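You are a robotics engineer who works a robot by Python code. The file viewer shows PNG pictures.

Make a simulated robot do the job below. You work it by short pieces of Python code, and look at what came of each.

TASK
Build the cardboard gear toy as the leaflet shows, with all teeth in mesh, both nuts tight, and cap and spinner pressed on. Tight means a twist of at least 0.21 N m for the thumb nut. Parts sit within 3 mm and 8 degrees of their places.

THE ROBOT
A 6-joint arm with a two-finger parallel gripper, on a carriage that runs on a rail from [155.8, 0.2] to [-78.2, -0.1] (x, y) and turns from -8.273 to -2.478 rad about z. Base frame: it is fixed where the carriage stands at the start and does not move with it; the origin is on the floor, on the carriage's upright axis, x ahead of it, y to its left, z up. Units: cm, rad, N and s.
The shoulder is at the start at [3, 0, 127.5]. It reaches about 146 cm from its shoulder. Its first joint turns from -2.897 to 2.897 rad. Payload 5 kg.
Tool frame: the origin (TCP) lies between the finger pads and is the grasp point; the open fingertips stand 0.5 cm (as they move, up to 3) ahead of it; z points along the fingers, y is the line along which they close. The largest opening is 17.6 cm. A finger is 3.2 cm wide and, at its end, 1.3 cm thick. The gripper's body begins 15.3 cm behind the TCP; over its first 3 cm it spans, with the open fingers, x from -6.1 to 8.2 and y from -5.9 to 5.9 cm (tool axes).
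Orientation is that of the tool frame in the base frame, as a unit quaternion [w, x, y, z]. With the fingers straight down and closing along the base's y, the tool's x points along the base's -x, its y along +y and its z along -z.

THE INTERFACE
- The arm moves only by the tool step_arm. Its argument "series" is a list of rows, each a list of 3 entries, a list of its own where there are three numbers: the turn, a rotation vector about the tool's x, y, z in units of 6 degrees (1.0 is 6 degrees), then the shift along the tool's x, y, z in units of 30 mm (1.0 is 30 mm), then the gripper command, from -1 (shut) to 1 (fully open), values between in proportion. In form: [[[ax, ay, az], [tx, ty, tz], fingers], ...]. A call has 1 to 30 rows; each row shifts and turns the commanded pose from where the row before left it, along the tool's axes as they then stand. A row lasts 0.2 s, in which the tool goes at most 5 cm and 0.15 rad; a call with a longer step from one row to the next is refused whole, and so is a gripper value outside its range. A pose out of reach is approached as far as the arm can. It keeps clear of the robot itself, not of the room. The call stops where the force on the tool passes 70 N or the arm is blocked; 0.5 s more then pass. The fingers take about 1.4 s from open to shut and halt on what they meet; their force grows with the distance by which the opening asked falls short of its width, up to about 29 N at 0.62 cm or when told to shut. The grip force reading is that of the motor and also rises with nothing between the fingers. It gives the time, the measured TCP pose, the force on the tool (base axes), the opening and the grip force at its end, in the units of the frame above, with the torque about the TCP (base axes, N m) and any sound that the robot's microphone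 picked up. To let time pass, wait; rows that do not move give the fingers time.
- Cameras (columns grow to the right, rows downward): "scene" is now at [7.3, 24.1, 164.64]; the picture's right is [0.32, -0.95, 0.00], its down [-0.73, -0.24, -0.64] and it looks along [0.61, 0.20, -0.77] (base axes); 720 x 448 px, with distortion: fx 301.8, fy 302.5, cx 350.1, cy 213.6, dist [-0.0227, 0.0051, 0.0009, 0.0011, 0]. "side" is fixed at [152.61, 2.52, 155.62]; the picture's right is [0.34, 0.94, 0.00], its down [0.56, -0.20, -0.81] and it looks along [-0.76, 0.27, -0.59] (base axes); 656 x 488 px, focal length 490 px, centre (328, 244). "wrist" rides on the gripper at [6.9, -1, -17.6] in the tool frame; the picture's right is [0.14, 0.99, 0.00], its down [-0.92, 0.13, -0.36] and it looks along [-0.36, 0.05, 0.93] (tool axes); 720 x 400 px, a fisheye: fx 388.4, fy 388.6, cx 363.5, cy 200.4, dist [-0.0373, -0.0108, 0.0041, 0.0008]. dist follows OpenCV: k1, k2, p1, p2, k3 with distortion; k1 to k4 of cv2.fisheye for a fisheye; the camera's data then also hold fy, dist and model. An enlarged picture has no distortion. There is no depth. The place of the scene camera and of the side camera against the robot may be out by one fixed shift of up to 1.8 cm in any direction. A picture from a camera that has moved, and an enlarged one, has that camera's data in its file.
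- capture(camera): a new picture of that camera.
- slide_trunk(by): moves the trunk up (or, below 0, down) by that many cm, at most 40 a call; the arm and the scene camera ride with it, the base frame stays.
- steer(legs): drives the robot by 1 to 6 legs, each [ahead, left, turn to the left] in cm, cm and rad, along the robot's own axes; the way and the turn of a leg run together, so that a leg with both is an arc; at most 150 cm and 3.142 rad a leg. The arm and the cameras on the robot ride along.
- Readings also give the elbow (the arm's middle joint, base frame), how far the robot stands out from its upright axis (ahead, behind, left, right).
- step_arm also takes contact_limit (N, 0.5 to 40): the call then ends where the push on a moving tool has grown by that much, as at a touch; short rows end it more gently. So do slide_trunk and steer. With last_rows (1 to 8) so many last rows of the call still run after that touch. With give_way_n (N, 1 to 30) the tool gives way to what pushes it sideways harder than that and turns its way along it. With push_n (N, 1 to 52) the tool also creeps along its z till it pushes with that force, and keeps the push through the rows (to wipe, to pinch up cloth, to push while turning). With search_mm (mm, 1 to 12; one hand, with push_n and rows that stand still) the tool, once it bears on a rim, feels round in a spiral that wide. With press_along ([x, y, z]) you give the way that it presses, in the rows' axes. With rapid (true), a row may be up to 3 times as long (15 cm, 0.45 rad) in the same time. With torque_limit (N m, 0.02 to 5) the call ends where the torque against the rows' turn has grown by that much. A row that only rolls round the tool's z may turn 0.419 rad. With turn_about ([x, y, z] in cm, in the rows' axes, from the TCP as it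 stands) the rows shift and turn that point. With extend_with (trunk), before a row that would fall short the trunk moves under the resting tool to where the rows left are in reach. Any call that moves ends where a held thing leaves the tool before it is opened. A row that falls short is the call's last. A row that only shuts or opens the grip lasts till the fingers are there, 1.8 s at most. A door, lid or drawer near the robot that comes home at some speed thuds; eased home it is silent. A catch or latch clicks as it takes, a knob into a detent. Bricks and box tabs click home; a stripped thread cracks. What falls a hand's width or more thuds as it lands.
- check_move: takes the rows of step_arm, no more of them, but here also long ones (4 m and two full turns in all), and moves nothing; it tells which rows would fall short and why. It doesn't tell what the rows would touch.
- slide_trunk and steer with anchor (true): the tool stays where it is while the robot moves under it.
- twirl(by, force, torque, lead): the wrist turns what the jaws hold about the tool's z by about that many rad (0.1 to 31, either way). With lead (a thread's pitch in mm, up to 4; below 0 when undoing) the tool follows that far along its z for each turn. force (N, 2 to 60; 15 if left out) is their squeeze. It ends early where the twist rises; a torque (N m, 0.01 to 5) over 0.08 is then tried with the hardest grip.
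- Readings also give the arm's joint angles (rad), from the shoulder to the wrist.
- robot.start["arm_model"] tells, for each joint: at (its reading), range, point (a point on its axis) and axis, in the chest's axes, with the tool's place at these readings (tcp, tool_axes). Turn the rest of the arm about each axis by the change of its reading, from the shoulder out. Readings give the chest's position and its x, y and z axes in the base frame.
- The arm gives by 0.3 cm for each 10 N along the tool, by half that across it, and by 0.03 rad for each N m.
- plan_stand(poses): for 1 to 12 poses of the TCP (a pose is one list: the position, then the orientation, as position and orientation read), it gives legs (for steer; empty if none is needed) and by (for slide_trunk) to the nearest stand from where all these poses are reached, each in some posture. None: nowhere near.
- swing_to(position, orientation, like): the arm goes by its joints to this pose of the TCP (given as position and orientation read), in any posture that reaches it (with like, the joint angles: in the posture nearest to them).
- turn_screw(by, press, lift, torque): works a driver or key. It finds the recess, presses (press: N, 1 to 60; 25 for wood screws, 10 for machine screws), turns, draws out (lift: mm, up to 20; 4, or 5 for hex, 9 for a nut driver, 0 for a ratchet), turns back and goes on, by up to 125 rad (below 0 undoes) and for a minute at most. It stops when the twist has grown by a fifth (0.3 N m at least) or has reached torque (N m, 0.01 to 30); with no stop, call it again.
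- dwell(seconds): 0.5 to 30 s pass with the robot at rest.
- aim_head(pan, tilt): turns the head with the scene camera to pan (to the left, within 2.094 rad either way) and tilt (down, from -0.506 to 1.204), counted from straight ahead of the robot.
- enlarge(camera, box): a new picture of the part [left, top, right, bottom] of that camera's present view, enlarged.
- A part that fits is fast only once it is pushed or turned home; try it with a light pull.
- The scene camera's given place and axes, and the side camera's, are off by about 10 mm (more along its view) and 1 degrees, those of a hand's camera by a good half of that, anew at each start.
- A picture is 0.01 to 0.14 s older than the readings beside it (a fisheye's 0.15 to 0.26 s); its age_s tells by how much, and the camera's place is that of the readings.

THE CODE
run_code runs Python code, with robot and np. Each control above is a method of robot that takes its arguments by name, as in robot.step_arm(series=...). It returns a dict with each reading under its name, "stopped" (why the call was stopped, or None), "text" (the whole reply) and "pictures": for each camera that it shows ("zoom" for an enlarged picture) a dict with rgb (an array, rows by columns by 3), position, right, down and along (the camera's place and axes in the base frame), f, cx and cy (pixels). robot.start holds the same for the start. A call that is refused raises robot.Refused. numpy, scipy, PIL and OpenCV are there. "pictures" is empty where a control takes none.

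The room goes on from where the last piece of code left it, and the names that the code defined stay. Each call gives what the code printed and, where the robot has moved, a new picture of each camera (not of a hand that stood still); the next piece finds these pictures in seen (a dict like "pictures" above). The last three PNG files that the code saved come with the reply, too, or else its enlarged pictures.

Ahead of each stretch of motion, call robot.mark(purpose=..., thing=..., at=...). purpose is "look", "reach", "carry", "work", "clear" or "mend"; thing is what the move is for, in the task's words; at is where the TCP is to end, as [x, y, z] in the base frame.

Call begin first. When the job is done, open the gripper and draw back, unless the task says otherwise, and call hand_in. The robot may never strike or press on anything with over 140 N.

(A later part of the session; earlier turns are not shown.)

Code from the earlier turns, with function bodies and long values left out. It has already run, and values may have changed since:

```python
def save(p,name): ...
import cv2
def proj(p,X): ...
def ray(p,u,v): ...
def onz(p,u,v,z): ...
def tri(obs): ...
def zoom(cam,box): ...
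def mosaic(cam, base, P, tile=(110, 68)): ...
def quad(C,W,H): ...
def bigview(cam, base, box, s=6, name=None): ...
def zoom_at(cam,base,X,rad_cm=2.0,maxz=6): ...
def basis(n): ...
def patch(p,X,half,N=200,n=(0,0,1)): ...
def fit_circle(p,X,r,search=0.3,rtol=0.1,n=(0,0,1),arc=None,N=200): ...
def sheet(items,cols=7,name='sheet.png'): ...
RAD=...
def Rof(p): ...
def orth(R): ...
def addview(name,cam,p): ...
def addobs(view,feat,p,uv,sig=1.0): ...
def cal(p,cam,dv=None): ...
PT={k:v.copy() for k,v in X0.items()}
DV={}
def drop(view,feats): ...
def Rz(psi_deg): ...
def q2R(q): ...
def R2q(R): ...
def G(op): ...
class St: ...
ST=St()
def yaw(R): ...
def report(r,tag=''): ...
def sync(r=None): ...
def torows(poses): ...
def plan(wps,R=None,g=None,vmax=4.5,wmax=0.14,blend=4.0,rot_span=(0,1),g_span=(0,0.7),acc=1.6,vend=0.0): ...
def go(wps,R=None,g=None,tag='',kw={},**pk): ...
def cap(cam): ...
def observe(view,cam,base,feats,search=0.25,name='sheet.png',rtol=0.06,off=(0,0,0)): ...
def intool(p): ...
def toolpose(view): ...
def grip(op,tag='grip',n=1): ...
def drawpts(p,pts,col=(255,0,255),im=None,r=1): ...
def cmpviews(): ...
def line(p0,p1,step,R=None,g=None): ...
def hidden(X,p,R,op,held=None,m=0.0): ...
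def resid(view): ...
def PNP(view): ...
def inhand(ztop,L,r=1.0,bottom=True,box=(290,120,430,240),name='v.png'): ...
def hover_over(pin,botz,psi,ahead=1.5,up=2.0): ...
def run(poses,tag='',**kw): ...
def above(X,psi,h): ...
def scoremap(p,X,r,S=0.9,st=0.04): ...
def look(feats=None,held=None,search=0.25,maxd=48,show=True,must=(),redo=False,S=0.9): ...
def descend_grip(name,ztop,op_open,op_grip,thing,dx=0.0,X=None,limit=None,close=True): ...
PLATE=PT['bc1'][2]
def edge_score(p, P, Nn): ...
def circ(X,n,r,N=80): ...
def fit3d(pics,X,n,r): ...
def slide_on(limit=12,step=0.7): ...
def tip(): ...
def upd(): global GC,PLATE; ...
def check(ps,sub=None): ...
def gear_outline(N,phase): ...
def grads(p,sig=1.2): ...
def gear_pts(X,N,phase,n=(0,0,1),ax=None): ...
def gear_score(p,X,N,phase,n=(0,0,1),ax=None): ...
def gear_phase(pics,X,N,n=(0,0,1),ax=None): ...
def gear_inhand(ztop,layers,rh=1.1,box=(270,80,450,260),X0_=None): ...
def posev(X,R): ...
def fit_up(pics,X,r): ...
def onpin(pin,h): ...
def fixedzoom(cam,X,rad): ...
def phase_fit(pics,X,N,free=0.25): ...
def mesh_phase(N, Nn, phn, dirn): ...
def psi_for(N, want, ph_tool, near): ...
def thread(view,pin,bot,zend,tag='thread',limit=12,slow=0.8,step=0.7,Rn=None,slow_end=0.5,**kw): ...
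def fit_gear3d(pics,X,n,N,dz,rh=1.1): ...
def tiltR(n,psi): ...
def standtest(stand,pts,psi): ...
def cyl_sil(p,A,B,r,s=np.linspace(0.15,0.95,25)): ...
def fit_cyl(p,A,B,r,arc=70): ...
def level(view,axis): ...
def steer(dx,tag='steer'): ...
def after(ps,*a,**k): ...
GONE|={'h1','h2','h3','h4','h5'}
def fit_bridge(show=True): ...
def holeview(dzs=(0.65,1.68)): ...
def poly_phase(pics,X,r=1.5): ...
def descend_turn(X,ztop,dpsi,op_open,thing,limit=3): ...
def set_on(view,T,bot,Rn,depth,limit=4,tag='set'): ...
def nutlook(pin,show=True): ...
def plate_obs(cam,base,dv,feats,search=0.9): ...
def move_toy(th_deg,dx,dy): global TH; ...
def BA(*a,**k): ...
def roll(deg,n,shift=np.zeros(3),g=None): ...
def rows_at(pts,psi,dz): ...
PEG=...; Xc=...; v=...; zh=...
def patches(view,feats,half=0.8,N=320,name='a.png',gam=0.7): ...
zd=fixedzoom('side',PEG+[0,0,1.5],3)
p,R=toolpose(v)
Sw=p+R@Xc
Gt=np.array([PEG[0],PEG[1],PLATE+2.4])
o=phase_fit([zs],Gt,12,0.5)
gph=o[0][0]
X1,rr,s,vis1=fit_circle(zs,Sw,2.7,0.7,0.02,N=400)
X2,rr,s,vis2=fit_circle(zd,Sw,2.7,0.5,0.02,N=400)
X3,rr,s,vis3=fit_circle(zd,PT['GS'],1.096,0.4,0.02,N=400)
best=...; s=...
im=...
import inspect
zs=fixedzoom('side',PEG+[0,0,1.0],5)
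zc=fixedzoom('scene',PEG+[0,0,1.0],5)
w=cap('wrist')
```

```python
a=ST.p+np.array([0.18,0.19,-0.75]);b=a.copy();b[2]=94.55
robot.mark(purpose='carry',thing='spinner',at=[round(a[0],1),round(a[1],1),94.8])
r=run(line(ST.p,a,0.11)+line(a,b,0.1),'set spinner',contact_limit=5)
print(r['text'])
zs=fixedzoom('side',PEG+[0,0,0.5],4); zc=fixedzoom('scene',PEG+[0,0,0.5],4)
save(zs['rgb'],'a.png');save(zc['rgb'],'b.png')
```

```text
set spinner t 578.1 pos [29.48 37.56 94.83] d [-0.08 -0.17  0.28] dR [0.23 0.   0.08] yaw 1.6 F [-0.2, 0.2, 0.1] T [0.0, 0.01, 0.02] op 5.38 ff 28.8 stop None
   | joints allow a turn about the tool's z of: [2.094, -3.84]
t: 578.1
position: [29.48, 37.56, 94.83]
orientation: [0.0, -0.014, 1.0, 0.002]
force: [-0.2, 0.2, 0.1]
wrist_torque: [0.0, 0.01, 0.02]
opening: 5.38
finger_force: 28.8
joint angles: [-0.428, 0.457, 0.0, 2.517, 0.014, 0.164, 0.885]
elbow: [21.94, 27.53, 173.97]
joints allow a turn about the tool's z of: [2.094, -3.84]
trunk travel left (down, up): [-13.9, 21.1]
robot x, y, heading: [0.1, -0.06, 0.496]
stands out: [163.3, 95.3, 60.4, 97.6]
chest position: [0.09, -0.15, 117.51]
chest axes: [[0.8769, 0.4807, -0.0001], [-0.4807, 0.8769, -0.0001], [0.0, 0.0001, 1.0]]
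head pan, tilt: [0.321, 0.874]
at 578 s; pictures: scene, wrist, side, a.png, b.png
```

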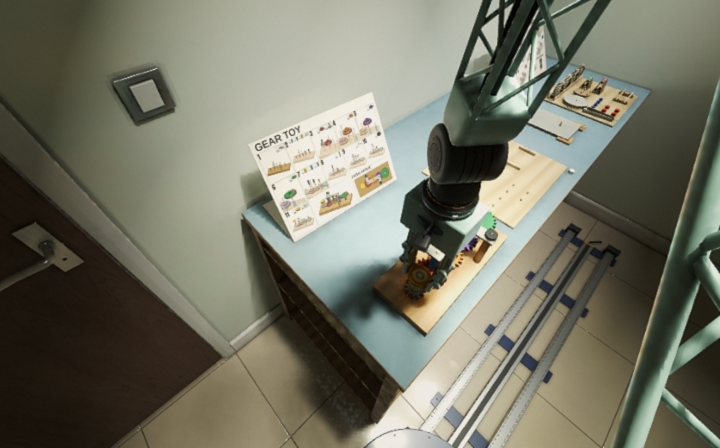

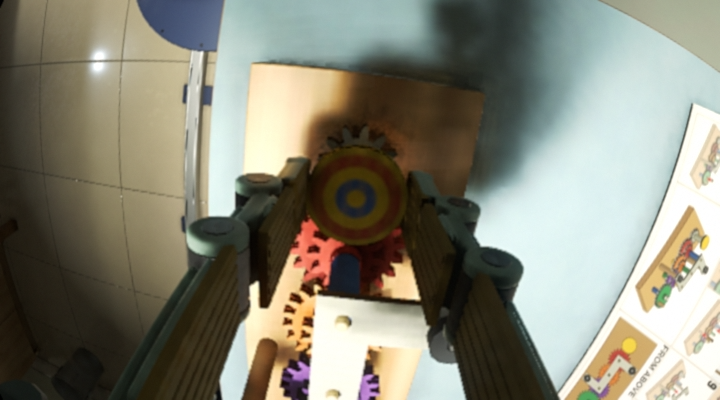

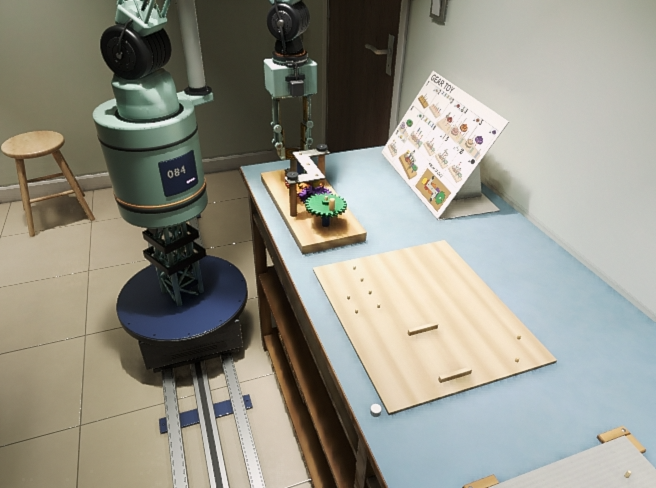

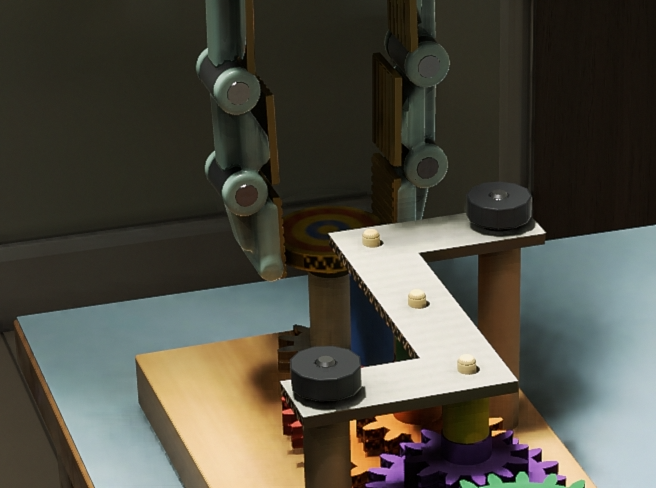

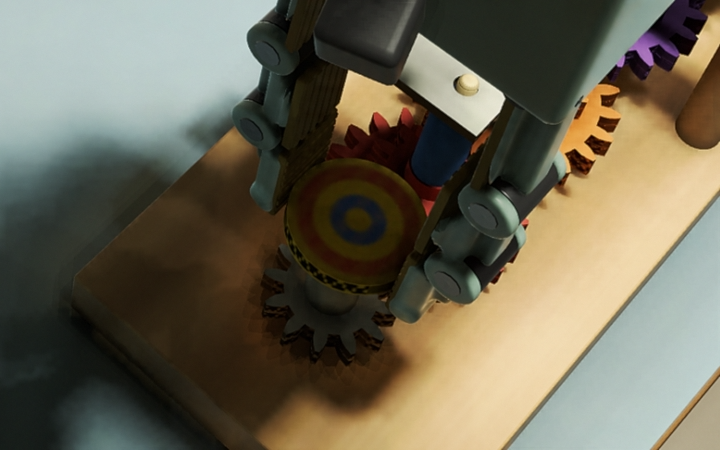

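```python
zs=fixedzoom('side',PEG+[0,0,0.0],2.5); zc=fixedzoom('scene',PEG+[0,0,-1],3)
def gam(im,g=0.55): return (255*(im/255.)**g).astype(np.uint8)
def big(im,X,z,pts=None,k=1): return im
a=gam(zs['rgb']);b=gam(zc['rgb'])
for im,z in((a,zs),(b,zc)):
    for X in (PEG,PT['GS']):
        u,v=proj(z,X);cv2.circle(im,(int(u),int(v)),2,(255,0,255),-1)
save(a,'a.png');save(b,'b.png')
Xc,_=inhand(1.4,0.9,r=2.7,bottom=False,box=(270,110,450,280),name='c.png')
```

```text
top [0.109 0.076 1.4  ] 2.772 2.4
at 578 s; pictures: a.png, b.png, c.png
```

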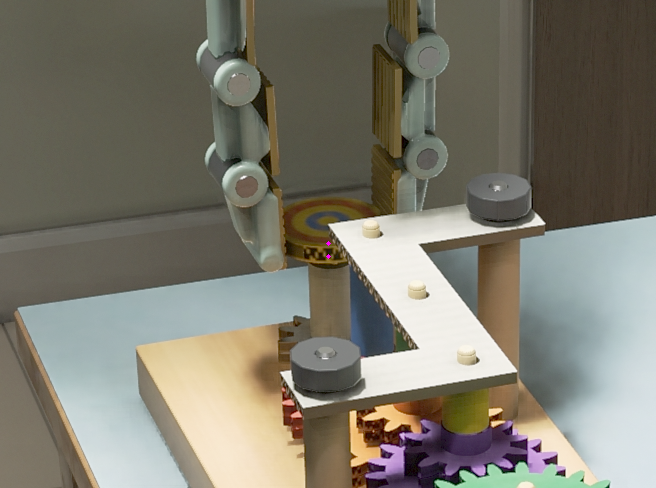

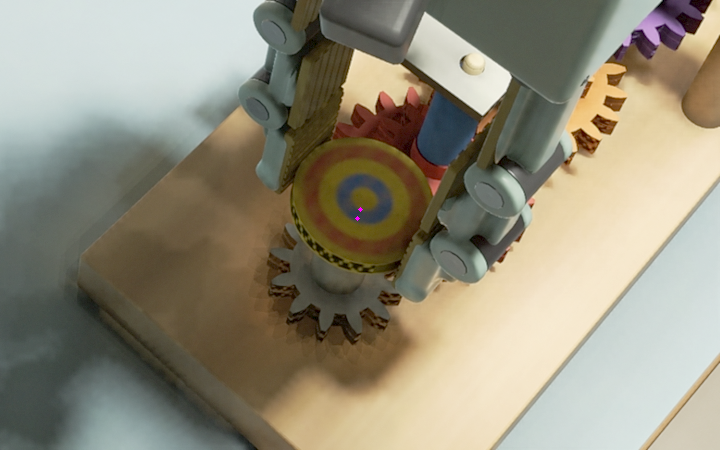

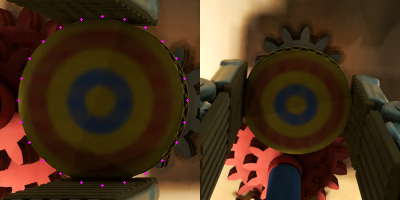

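```python
b=ST.p-np.array([0,0,1.2])
r=run(line(ST.p,b,0.08),'set spinner',contact_limit=4)
print(r['text'])
zs=fixedzoom('side',PEG+[0,0,0.0],2.5)
save(gam(zs['rgb']),'a.png')
```

```text
set spinner t 579.5 pos [29.48 37.8  94.57] d [-0.08  0.07  0.02] dR [ 0.   -0.11  0.2 ] yaw 1.7 F [2.0, -1.3, 2.3] T [-0.16, -0.13, 0.0] op 5.38 ff 28.6 stop stopped in row 5: the force on the tool changed by as much as was asked; the commanded pose now lies on the row's line, as far along as the tool got
   | joints allow a turn about the tool's z of: [2.094, -3.84]
   | heard: snap
   | stopped in row 5: the force on the tool changed by as much as was asked; the commanded pose now lies on the row's line, as far along as the tool got
t: 579.5
position: [29.48, 37.8, 94.57]
orientation: [0.001, -0.015, 1.0, 0.0]
force: [2.0, -1.3, 2.3]
wrist_torque: [-0.16, -0.13, 0.0]
opening: 5.38
finger_force: 28.6
joint angles: [-0.435, 0.463, 0.0, 2.517, -0.016, 0.161, 0.922]
elbow: [22.17, 27.74, 173.58]
joints allow a turn about the tool's z of: [2.094, -3.84]
trunk travel left (down, up): [-14.1, 20.9]
robot x, y, heading: [0.1, -0.06, 0.496]
stands out: [163.3, 95.3, 60.4, 97.5]
chest position: [0.09, -0.17, 117.51]
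chest axes: [[0.8769, 0.4806, 0.0], [-0.4806, 0.8769, 0.0001], [0.0, -0.0001, 1.0]]
head pan, tilt: [0.321, 0.874]
heard: snap
stopped in row 5: the force on the tool changed by as much as was asked; the commanded pose now lies on the row's line, as far along as the tool got
at 580 s; pictures: scene, wrist, side, a.png
```

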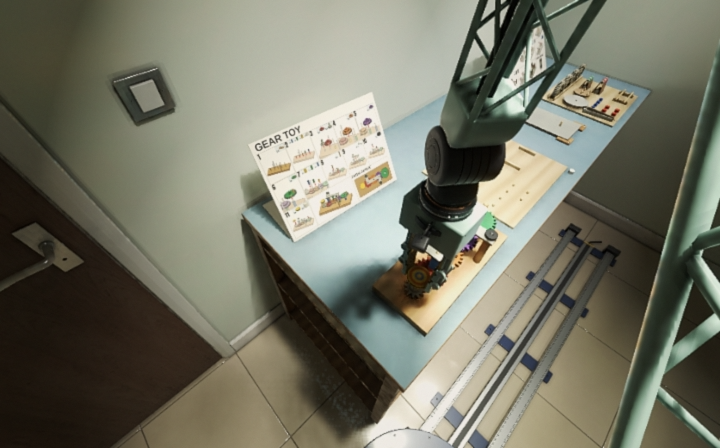

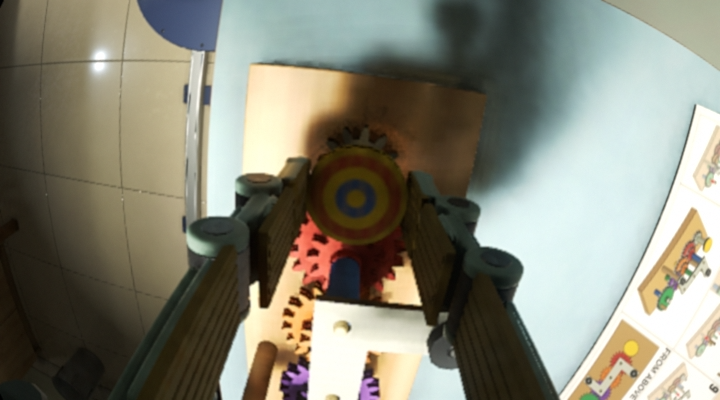

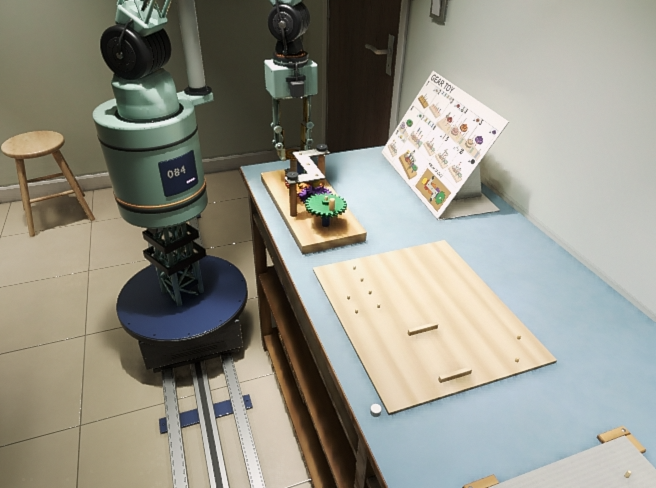

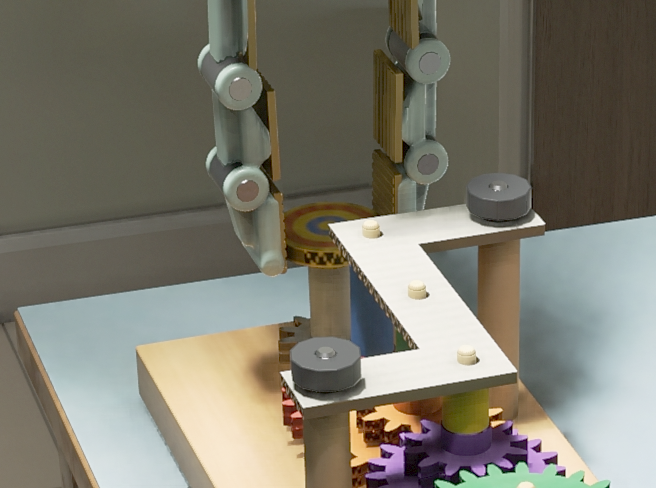

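```python
robot.mark(purpose='work',thing='spinner',at=ST.p.round(1).tolist())
r=run([(ST.p,ST.R,ST.g)]*4,'press',push_n=18)
print(r['text'])
zs=fixedzoom('side',PEG+[0,0,0.0],2.5)
save(gam(zs['rgb']),'a.png')
```

```text
press t 580.5 pos [29.48 37.79 94.54] d [-0.08  0.06 -0.01] dR [ 0.  -0.   0.2] yaw 1.7 F [-0.3, -0.5, 20.3] T [-0.13, 0.06, 0.03] op 5.38 ff 28.4 stop None
   | mean force: [1.23, -1.46, 14.02]
   | joints allow a turn about the tool's z of: [2.094, -3.84]
t: 580.5
position: [29.48, 37.79, 94.54]
orientation: [0.0, -0.015, 1.0, 0.0]
force: [-0.3, -0.5, 20.3]
mean force: [1.23, -1.46, 14.02]
wrist_torque: [-0.13, 0.06, 0.03]
opening: 5.38
finger_force: 28.4
joint angles: [-0.433, 0.464, 0.0, 2.517, -0.012, 0.161, 0.916]
elbow: [22.25, 28.24, 173.58]
joints allow a turn about the tool's z of: [2.094, -3.84]
trunk travel left (down, up): [-14.1, 20.9]
robot x, y, heading: [0.1, -0.06, 0.496]
stands out: [163.3, 95.3, 60.4, 97.6]
chest position: [0.06, -0.19, 117.52]
chest axes: [[0.8769, 0.4807, 0.0004], [-0.4807, 0.8769, 0.0001], [-0.0003, -0.0003, 1.0]]
head pan, tilt: [0.321, 0.874]
at 581 s; pictures: scene, wrist, side, a.png
```

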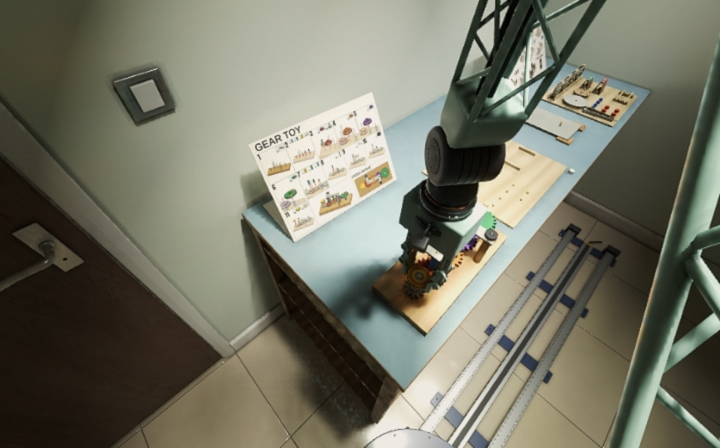

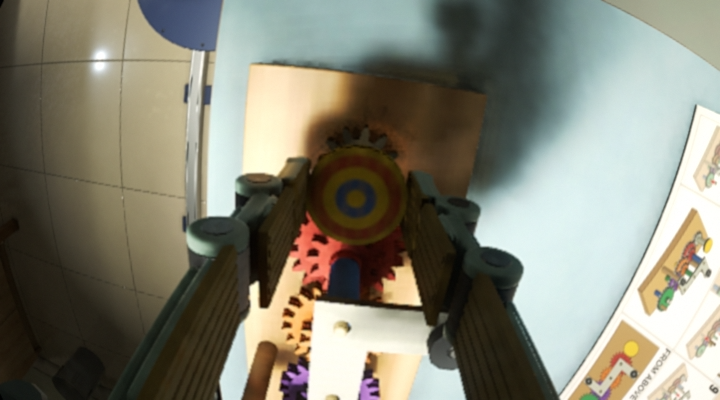

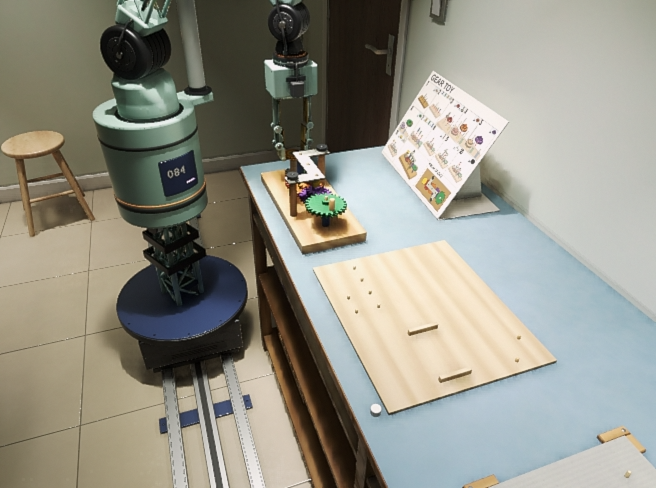

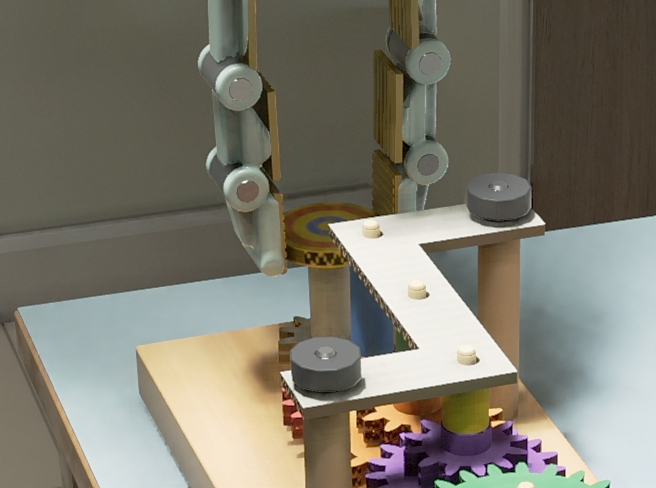

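```python
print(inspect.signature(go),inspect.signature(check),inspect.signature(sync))
zs=fixedzoom('side',PT['cap'],2.5); zc=fixedzoom('scene',PT['cap'],2.5)
Xs,rr,s,vis=fit_circle(zs,PT['cap'],0.9,0.4,0.08);print(Xs.round(2),rr,s,PT['cap'].round(2))
a=zs['rgb'].copy()
save(a,'a.png');save(zc['rgb'],'b.png')
for psi in (90,-90):
    H=above(PT['cap'],psi,2.75+3.0)
    ps=line(ST.p,ST.p+[0,0,1.5],0.75,g=G(7.2))
    ps=after(ps,[[29.5,37.8,105],[70,33,105],H+[0,0,6],H],R=Rz(psi),g=G(3.6),rot_span=(0.12,0.9),g_span=(0.2,0.7))
    print(psi,len(ps),H.round(1));check(ps)
```

```text
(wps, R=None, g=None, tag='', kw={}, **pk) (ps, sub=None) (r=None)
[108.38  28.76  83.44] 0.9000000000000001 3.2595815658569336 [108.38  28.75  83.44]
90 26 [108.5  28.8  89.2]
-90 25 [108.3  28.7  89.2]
at 581 s; pictures: scene, wrist, side, a.png, b.png
```

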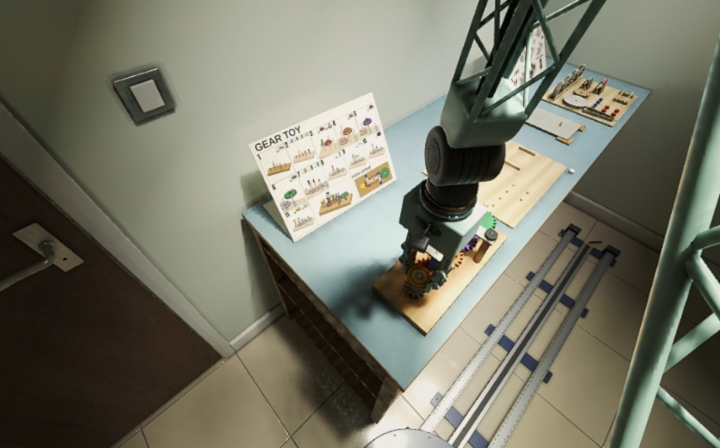

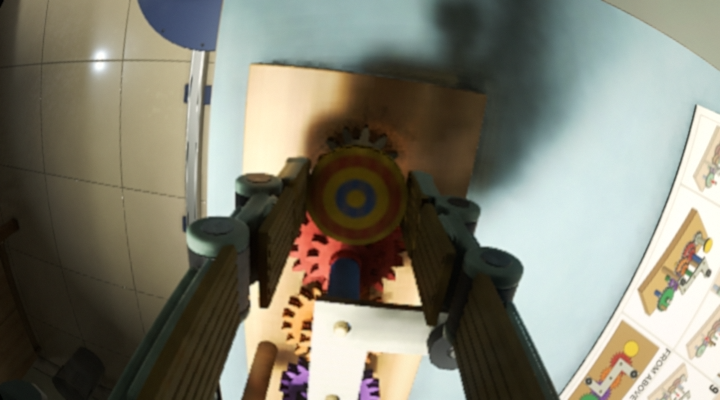

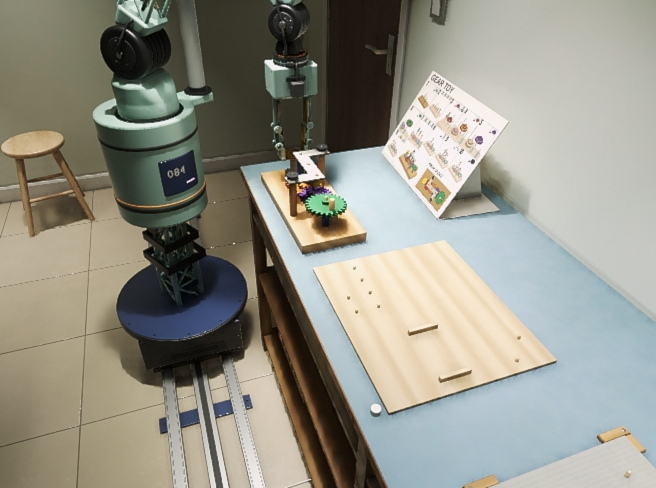

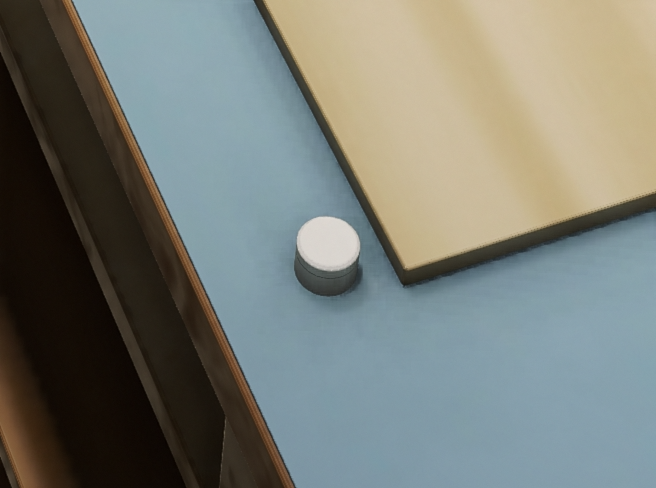

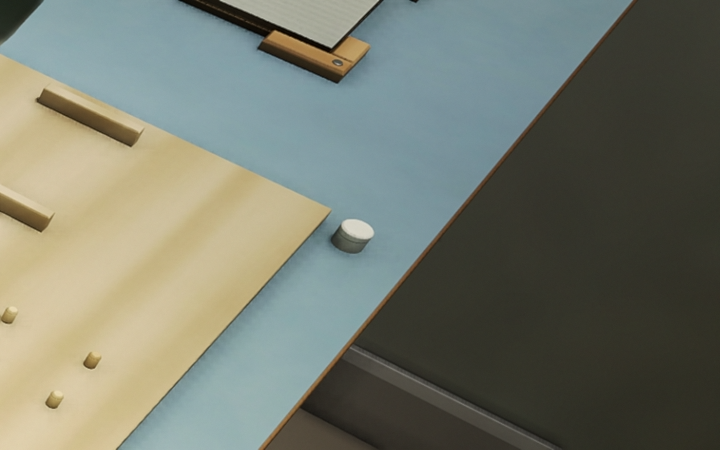

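```python
H=above(PT['cap'],90,2.75+2.5)+[0,-0.3,0]
ps0=line(ST.p,ST.p+[0,0,3.0],0.75,g=G(7.2))
ps=after(ps0,[[29.6,37.8,105],[70,33,105],H+[0,0,6],H],R=Rz(90),g=G(3.6),rot_span=(0.12,0.9),g_span=(0.2,0.7))
print(len(ps),check(ps))
print(np.array([np.r_[p[0],p[2]] for p in ps]).round(2))
```

```text
27 every row is in reach
[[ 29.48  37.79  95.29  -0.18]
 [ 29.48  37.79  96.04  -0.18]
 [ 29.48  37.79  96.79  -0.18]
 [ 29.48  37.79  97.54  -0.18]
 [ 29.5   37.79  98.68  -0.18]
 [ 29.56  37.79 101.4   -0.18]
 [ 31.79  37.54 104.73  -0.18]
 [ 36.17  37.02 105.    -0.18]
 [ 40.57  36.5  105.    -0.18]
 [ 44.97  35.97 105.    -0.21]
 [ 49.38  35.45 105.    -0.25]
 [ 53.78  34.93 105.    -0.29]
 [ 58.18  34.4  105.    -0.33]
 [ 62.58  33.88 105.    -0.37]
 [ 66.99  33.36 104.98  -0.41]
 [ 71.36  32.84 104.52  -0.45]
 [ 75.64  32.34 103.49  -0.49]
 [ 79.9   31.83 102.35  -0.53]
 [ 84.15  31.33 101.21  -0.57]
 [ 88.41  30.83 100.07  -0.59]
 [ 92.66  30.33  98.93  -0.59]
 [ 96.92  29.83  97.79  -0.59]
 [101.17  29.33  96.65  -0.59]
 [105.41  28.83  95.47  -0.59]
 [108.29  28.49  92.53  -0.59]
 [108.48  28.47  89.83  -0.59]
 [108.48  28.47  88.69  -0.59]]
at 581 s; pictures: scene, wrist, side
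```

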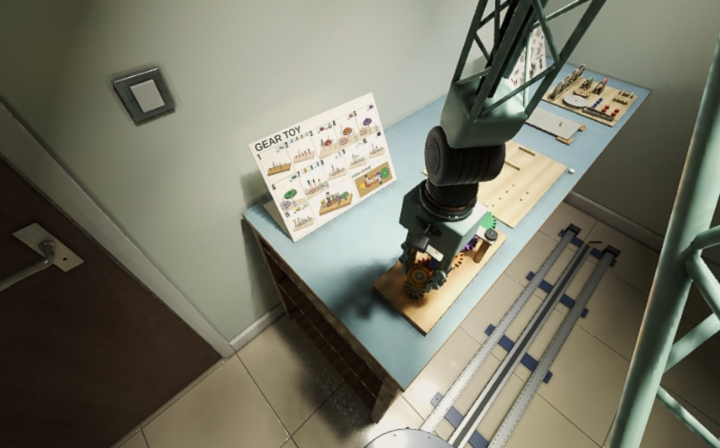

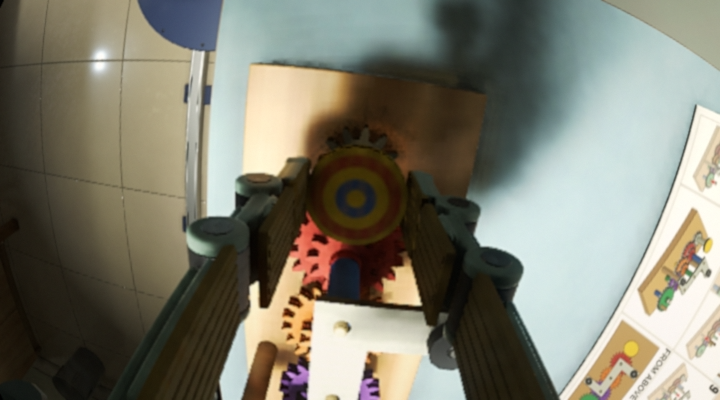

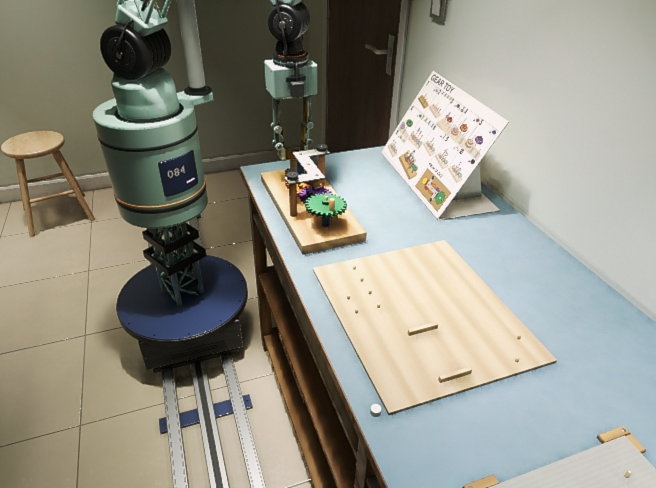

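```python
robot.mark(purpose='clear',thing='spinner',at=[29.5,37.8,97.5])
r=grip(7.0,'open')
print(r['text'][:200])
ps0=line(ST.p,ST.p+[0,0,3.0],0.75,g=G(7.0))
r=run(ps0,'up',) if not r['stopped'] else r
if not r['stopped']:
    robot.mark(purpose='reach',thing='cap',at=H.round(1).tolist())
    r=run(plan([[29.6,37.8,105],[70,33,105],H+[0,0,6],H],R=Rz(90),g=G(3.6),rot_span=(0.12,0.9),g_span=(0.2,0.7)),'to cap')
zs=fixedzoom('side',PT['cap']+[0,0,1],3);save(zs['rgb'],'a.png')
zs=fixedzoom('side',PEG,3);save(gam(zs['rgb']),'b.png')
zs=fixedzoom('scene',PEG,3);save(gam(zs['rgb']),'c.png')
```

```text
open t 581.6 pos [29.47 37.61 94.43] d [-0.01 -0.18 -0.11] dR [ 0.   -0.11  0.11] yaw 1.8 F [-1.0, 0.2, 0.1] T [-0.05, 0.04, -0.02] op 7.03 ff 0.3 stop None
   | mean force: [0.34, 0.0, 1.35]
   | joints allow a turn about the tool's z of: [2.094, -3.84]
t: 581.6
position: [29.47, 37.61, 94.43]
orientation: [0.001, -0.016, 1.0, 0.0]
force: [-1.0, 0.2, 0.1]
mean force: [0.34, 0.0, 1.35]
wrist_torque: [-0.05, 0.04, -0.02]
opening: 7.03
finger_force: 0.3
up t 582.9 pos [29.41 37.55 96.83] d [-0.07 -0.24 -0.71] dR [ 0.   -0.11  0.11] yaw 1.8 F [0.6, -0.4, -0.2] T [0.0, 0.04, 0.01] op 7.03 ff 0.0 stop None
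   | joints allow a turn about the tool's z of: [2.094, -3.84]
to cap t 587.8 pos [108.55  28.18  88.42] d [ 0.07 -0.29 -0.27] dR [ 0.08  0.08 -0.32] yaw 89.7 F [0.7, -0.6, -0.7] T [0.01, -0.02, 0.01] op 3.55 ff 0.1 stop None
   | joints allow a turn about the tool's z of: [4.189, -1.571]
at 588 s; pictures: scene, wrist, side, a.png, b.png, c.png
```

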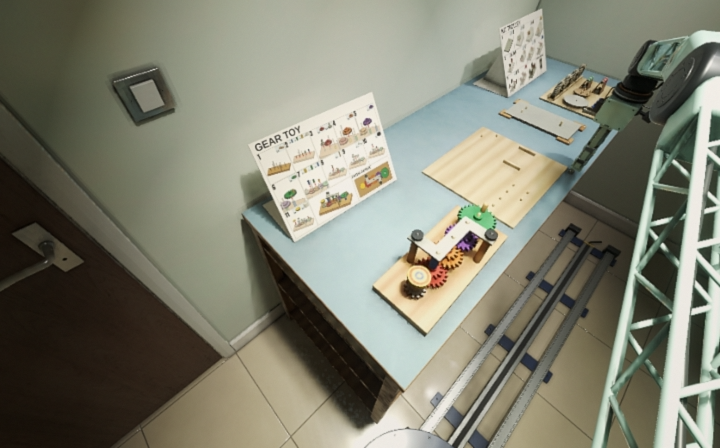

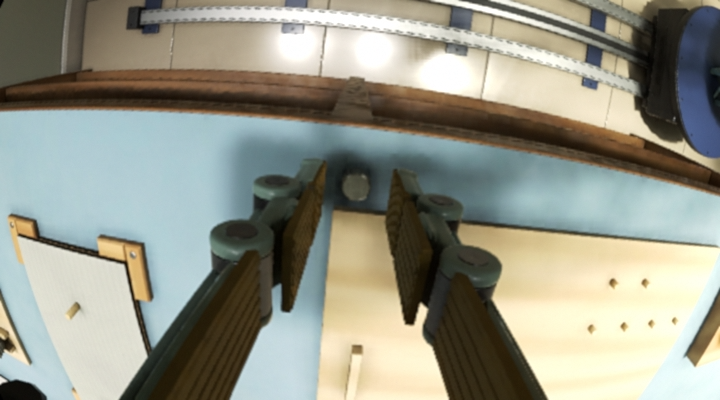

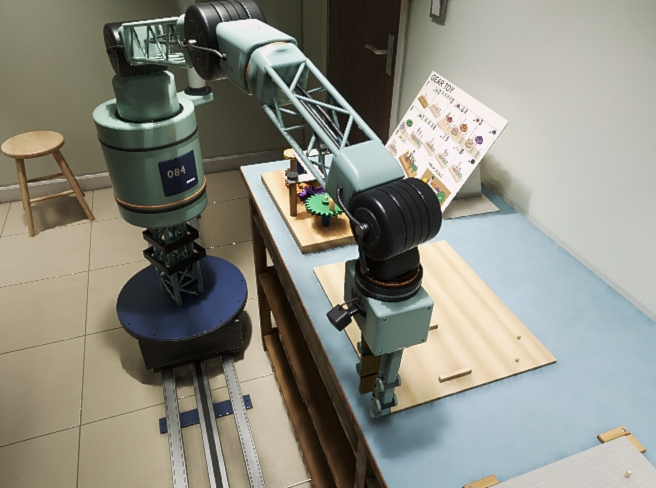

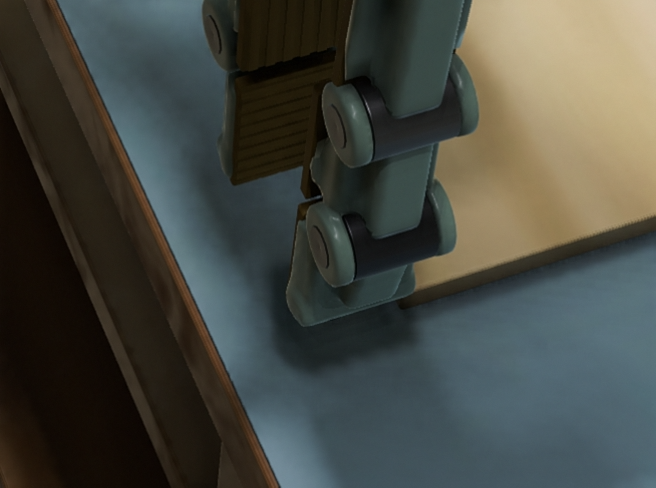

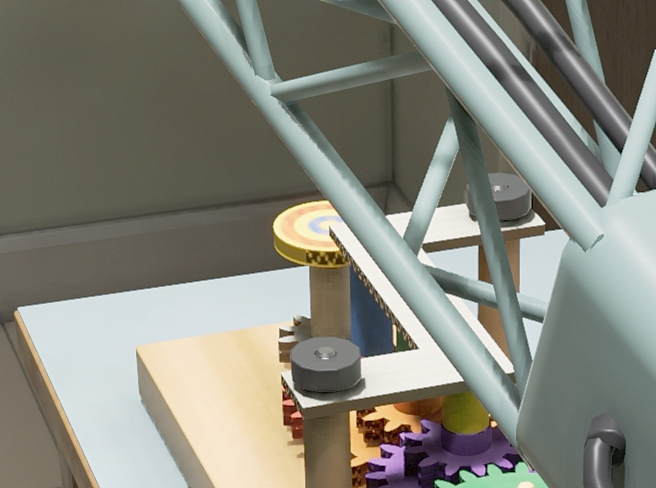

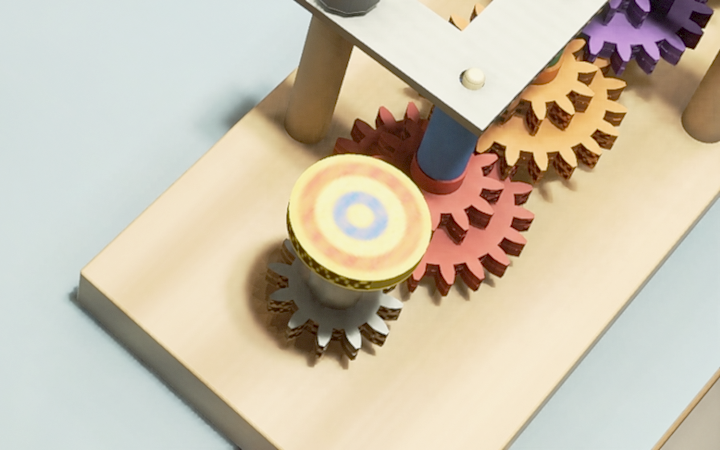

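```python
v=look(['cap'],must=['cap'],show=False)
DV[v]=np.zeros(6);drop(v,list(PT))
p,R=toolpose(v);print('tool',p.round(2),'cmd',ST.p.round(2))
zh=zoom('wrist',(305,140,405,240));zt=intool(zh)
t=R.T@(PT['cap']-p);print('pred',t.round(2))
for z in (t[2]-0.4,t[2],t[2]+0.4):
    Xc,rr,s,vis=fit_circle(zt,np.array([t[0],t[1],z]),0.9,0.4,0.08);print(Xc.round(3),round(rr,3),round(s,1))
im=gam(zh['rgb'])
for X in ([108.4,30.7,82.97],[109.5,30.7,82.97],[106.5,30.7,82.97],PT['cap'],PT['cap']-[0,0.9,1.3]):
    u,w=proj(zt,R.T@(np.array(X)-p));cv2.circle(im,(int(u),int(w)),3,(255,0,255),-1)
save(im,'a.png');save(gam(vis),'b.png')
```

```text
W51 n 1 vs cmd [ 0.01 -0.28 -0.31] [ 0.06  0.11 -0.32] vs read [-0.06  0.   -0.04] res mm {'cap': 0.0} GC [0.01 0.1 ]
tool [108.49  28.16  88.37] cmd [108.48  28.47  88.69]
pred [-0.59  0.11  4.93]
[-0.429  0.092  4.531] 0.874 2.8
[-0.568  0.104  4.931] 0.891 2.8
[-0.708  0.117  5.331] 0.907 2.8
at 588 s; pictures: a.png, b.png
```

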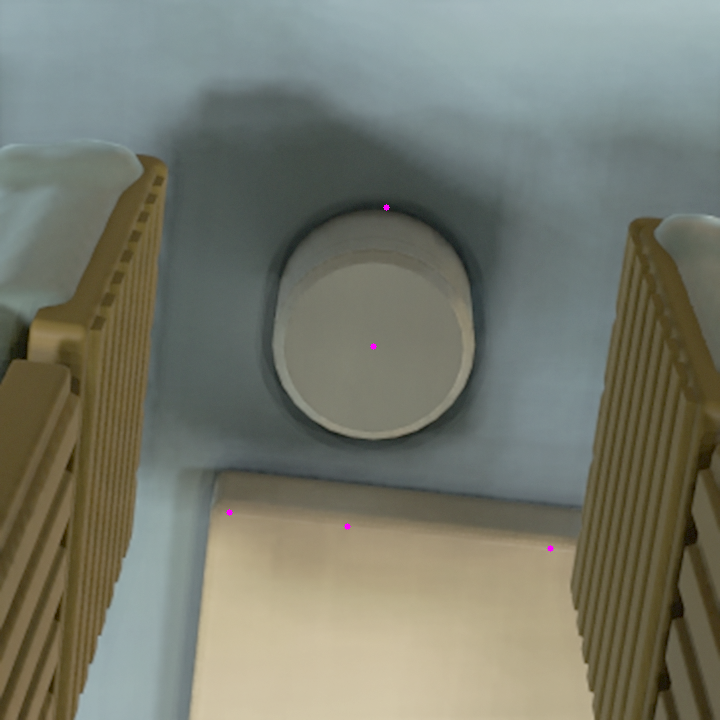

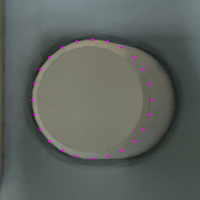

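```python
Xcap=p+R@np.array([-0.57,0.104,4.93])
r=descend_grip('cap',1.8,3.4,0,'cap',dx=-0.22,X=Xcap,limit=3)
Xc,Xb=inhand(1.8,1.3,r=0.9,box=(305,130,415,240))
```

```text
descend [-0.01  0.37 -3.13]
down t 590.1 pos [108.47  28.63  84.98] d [-0.   -0.2  -0.58] dR [ 0.    0.   -0.32] yaw 89.7 F [0.2, 0.6, 0.6] T [-0.03, 0.05, 0.0] op 3.39 ff 0.1 stop None
   | joints allow a turn about the tool's z of: [4.189, -1.571]
grip t 590.8 pos [108.47  28.63  85.  ] d [-0.   -0.2  -0.56] dR [ 0.    0.   -0.32] yaw 89.7 F [0.1, -0.8, 0.3] T [0.01, 0.0, 0.01] op 1.8 ff 29.1 stop None
   | mean force: [-0.1, -0.06, 0.02]
   | joints allow a turn about the tool's z of: [4.189, -1.571]
top [0.075 0.056 1.8  ] 0.856 2.0
bottom [ 0.304 -0.064  3.1  ] 1.3
at 591 s; pictures: scene, wrist, side, v.png
```

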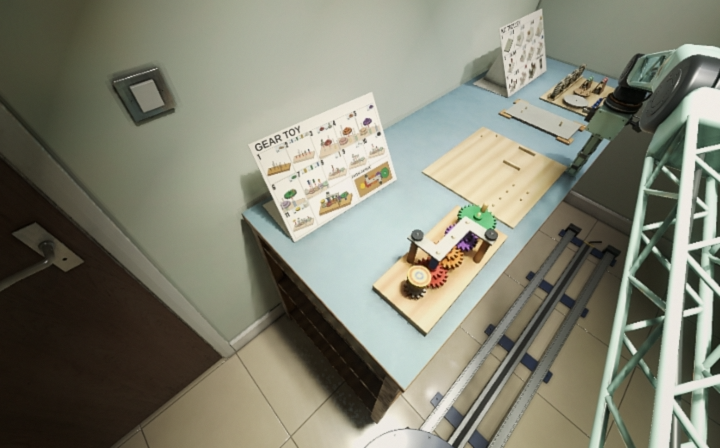

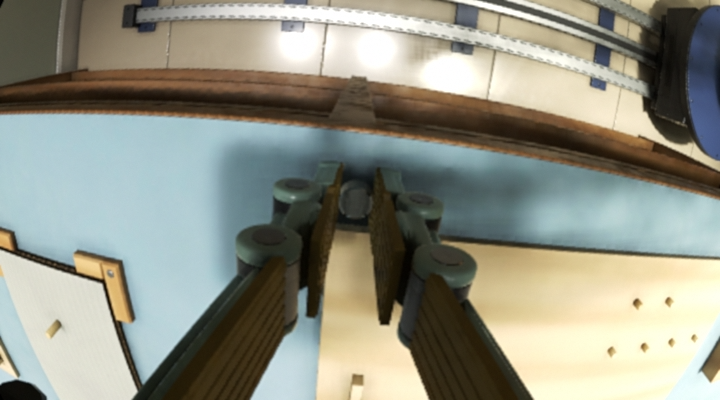

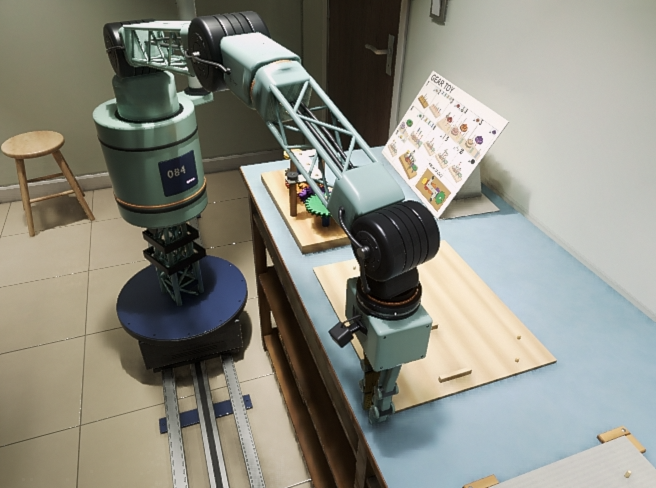

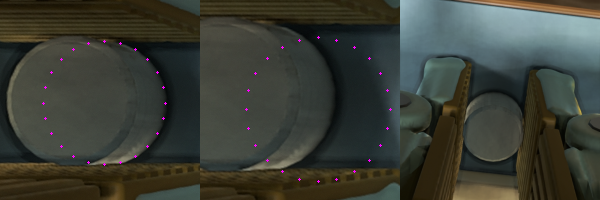

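```python
zh=zoom('wrist',(320,160,392,232));zt=intool(zh);vs=[]
for z,r0 in((1.56,0.8),(1.66,0.9)):
    Xc,rr,s,vis=fit_circle(zt,np.array([-0.15,0.1,z]),r0,0.12,0.05);print(Xc.round(3),round(rr,3),round(s,1));vs.append(gam(vis))
Xb,rr,s,vis=fit_circle(zt,np.array([-0.15,0.1,2.86]),0.9,0.25,0.0,arc=np.radians(np.linspace(-70,70,50)));print(Xb.round(3),s);vs.append(gam(vis))
save(np.hstack(vs),'a.png');save(gam(zh['rgb']),'b.png')
zs=fixedzoom('side',PT['cap'],3);save(gam(zs['rgb']),'c.png')
```

```text
[-0.301  0.022  1.56 ] 0.84 1.5
[-0.304  0.1    1.66 ] 0.921 2.2
[-0.315  0.084  2.86 ] 3.091033697128296
at 591 s; pictures: a.png, b.png, c.png
```

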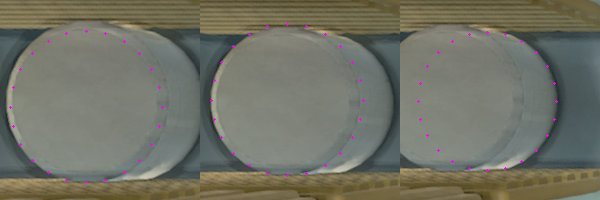

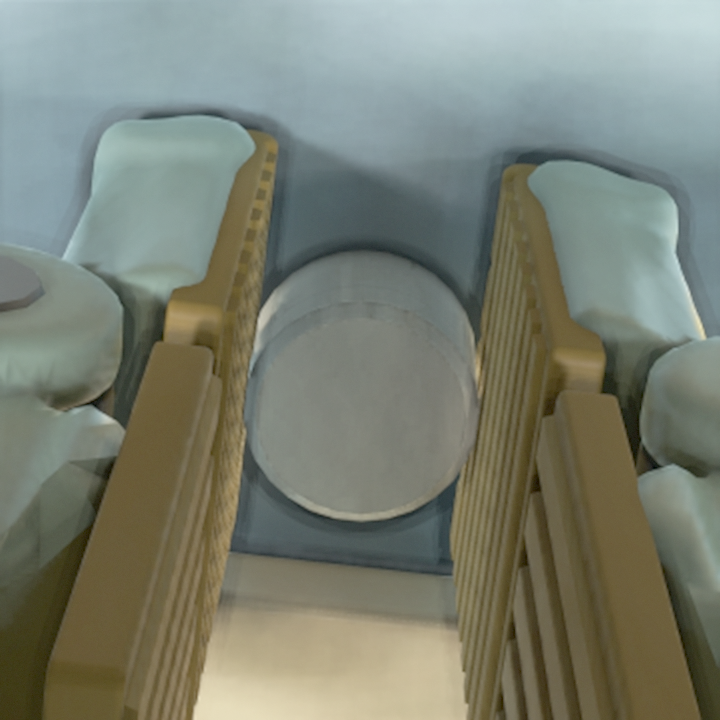

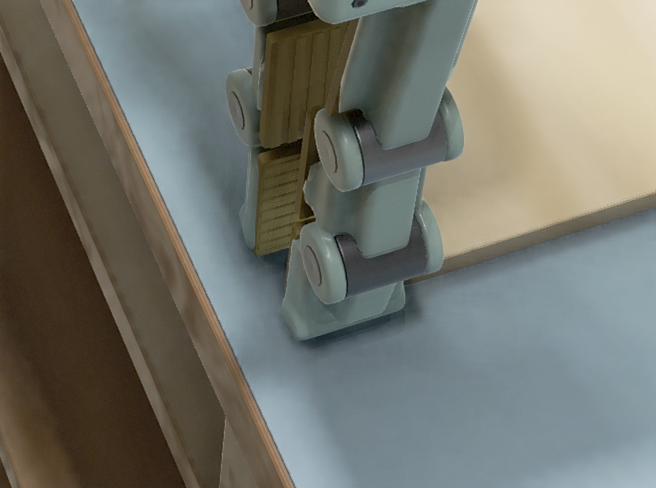

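```python
CAPB=np.array([-0.31,0.09,2.86])
zc=fixedzoom('scene',PT['P5'],5);im=zc['rgb'].copy()
for X in (PT['P5'],PT['P5']+[3.3,0,1.25],PT['P4']):
    u,w=proj(zc,X);cv2.circle(im,(int(u),int(w)),3,(255,0,255),-1)
save(im,'a.png')
print({k:PT[k].round(2).tolist() for k in PT if k not in GONE}); print(RAD)
Hc=PT['P5']+[0,0,2.0+2.86]-Rz(0)@np.array([0.7,0.09,0])
ps=plan([ST.p+[0,0,7],[75,37,103],Hc+[0,0,3.5],Hc],R=Rz(0),rot_span=(0.1,0.85))
print(Hc.round(2),len(ps),check(ps));print(np.array([p[0] for p in ps]).round(1))
```

```text
{'P2': [35.73, 37.79, 96.07], 'P3': [42.15, 37.96, 96.09], 'P4': [48.56, 38.13, 96.09], 'P5': [55.75, 38.3, 93.45], 'B1': [35.58, 43.99, 97.13], 'B2': [48.7, 31.91, 97.14], 'bc1': [61.93, 46.96, 85.09], 'bc2': [62.43, 30.03, 85.08], 'bc3': [23.09, 45.9, 85.08], 'bc4': [23.6, 29.0, 85.08], 'tc1': [68.62, 65.49, 82.98], 'tc2': [68.79, 30.56, 82.99], 'tc3': [109.6, 30.62, 82.99], 'tc4': [109.54, 65.6, 82.97], 'knob': [70.58, 69.86, 86.79], 'k1': [72.15, 39.54, 83.87], 'k2': [76.64, 39.56, 83.87], 'k3': [81.18, 39.54, 83.87], 'k4': [85.63, 39.56, 83.87], 'k5': [81.14, 34.55, 83.87], 'k6': [85.67, 34.52, 83.87], 'GS': [29.36, 37.64, 91.51]}
{'P1': 0.32, 'P2': 0.32, 'P3': 0.32, 'P4': 0.32, 'P5': 0.32, 'B1': 0.31, 'B2': 0.31, 'y1': 1.0, 'y2': 1.0, 'g1': 1.0, 'g2': 1.0, 'b1': 1.0, 'b2': 1.0, 'w1': 1.0, 's1': 1.0, 's2': 1.0, 'orange': 1.1, 'red': 1.1, 'purple': 1.1, 'n1': 1.47, 'n2': 1.47, 'spin': 2.7, 'cap': 0.9, 'h1': 0.46, 'h2': 0.46, 'h3': 0.46, 'h4': 0.46, 'h5': 0.46, 'GS': 1.096}
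[56.45 38.21 98.31] 18 every row is in reach
[[108.5  28.8  86.6]
 [108.5  28.8  89.1]
 [106.9  29.2  92.5]
 [103.4  30.1  94.1]
 [ 99.7  31.   95.3]
 [ 95.9  31.9  96.5]
 [ 92.2  32.8  97.6]
 [ 88.5  33.7  98.8]
 [ 84.7  34.6 100. ]
 [ 81.   35.5 101.1]
 [ 77.2  36.4 102.2]
 [ 73.3  37.1 102.8]
 [ 69.3  37.4 102.6]
 [ 65.3  37.6 102.4]
 [ 61.3  37.9 102.1]
 [ 57.5  38.1 101.4]
 [ 56.5  38.2  99.3]
 [ 56.5  38.2  98.3]]
at 591 s; pictures: scene, wrist, side, a.png
```

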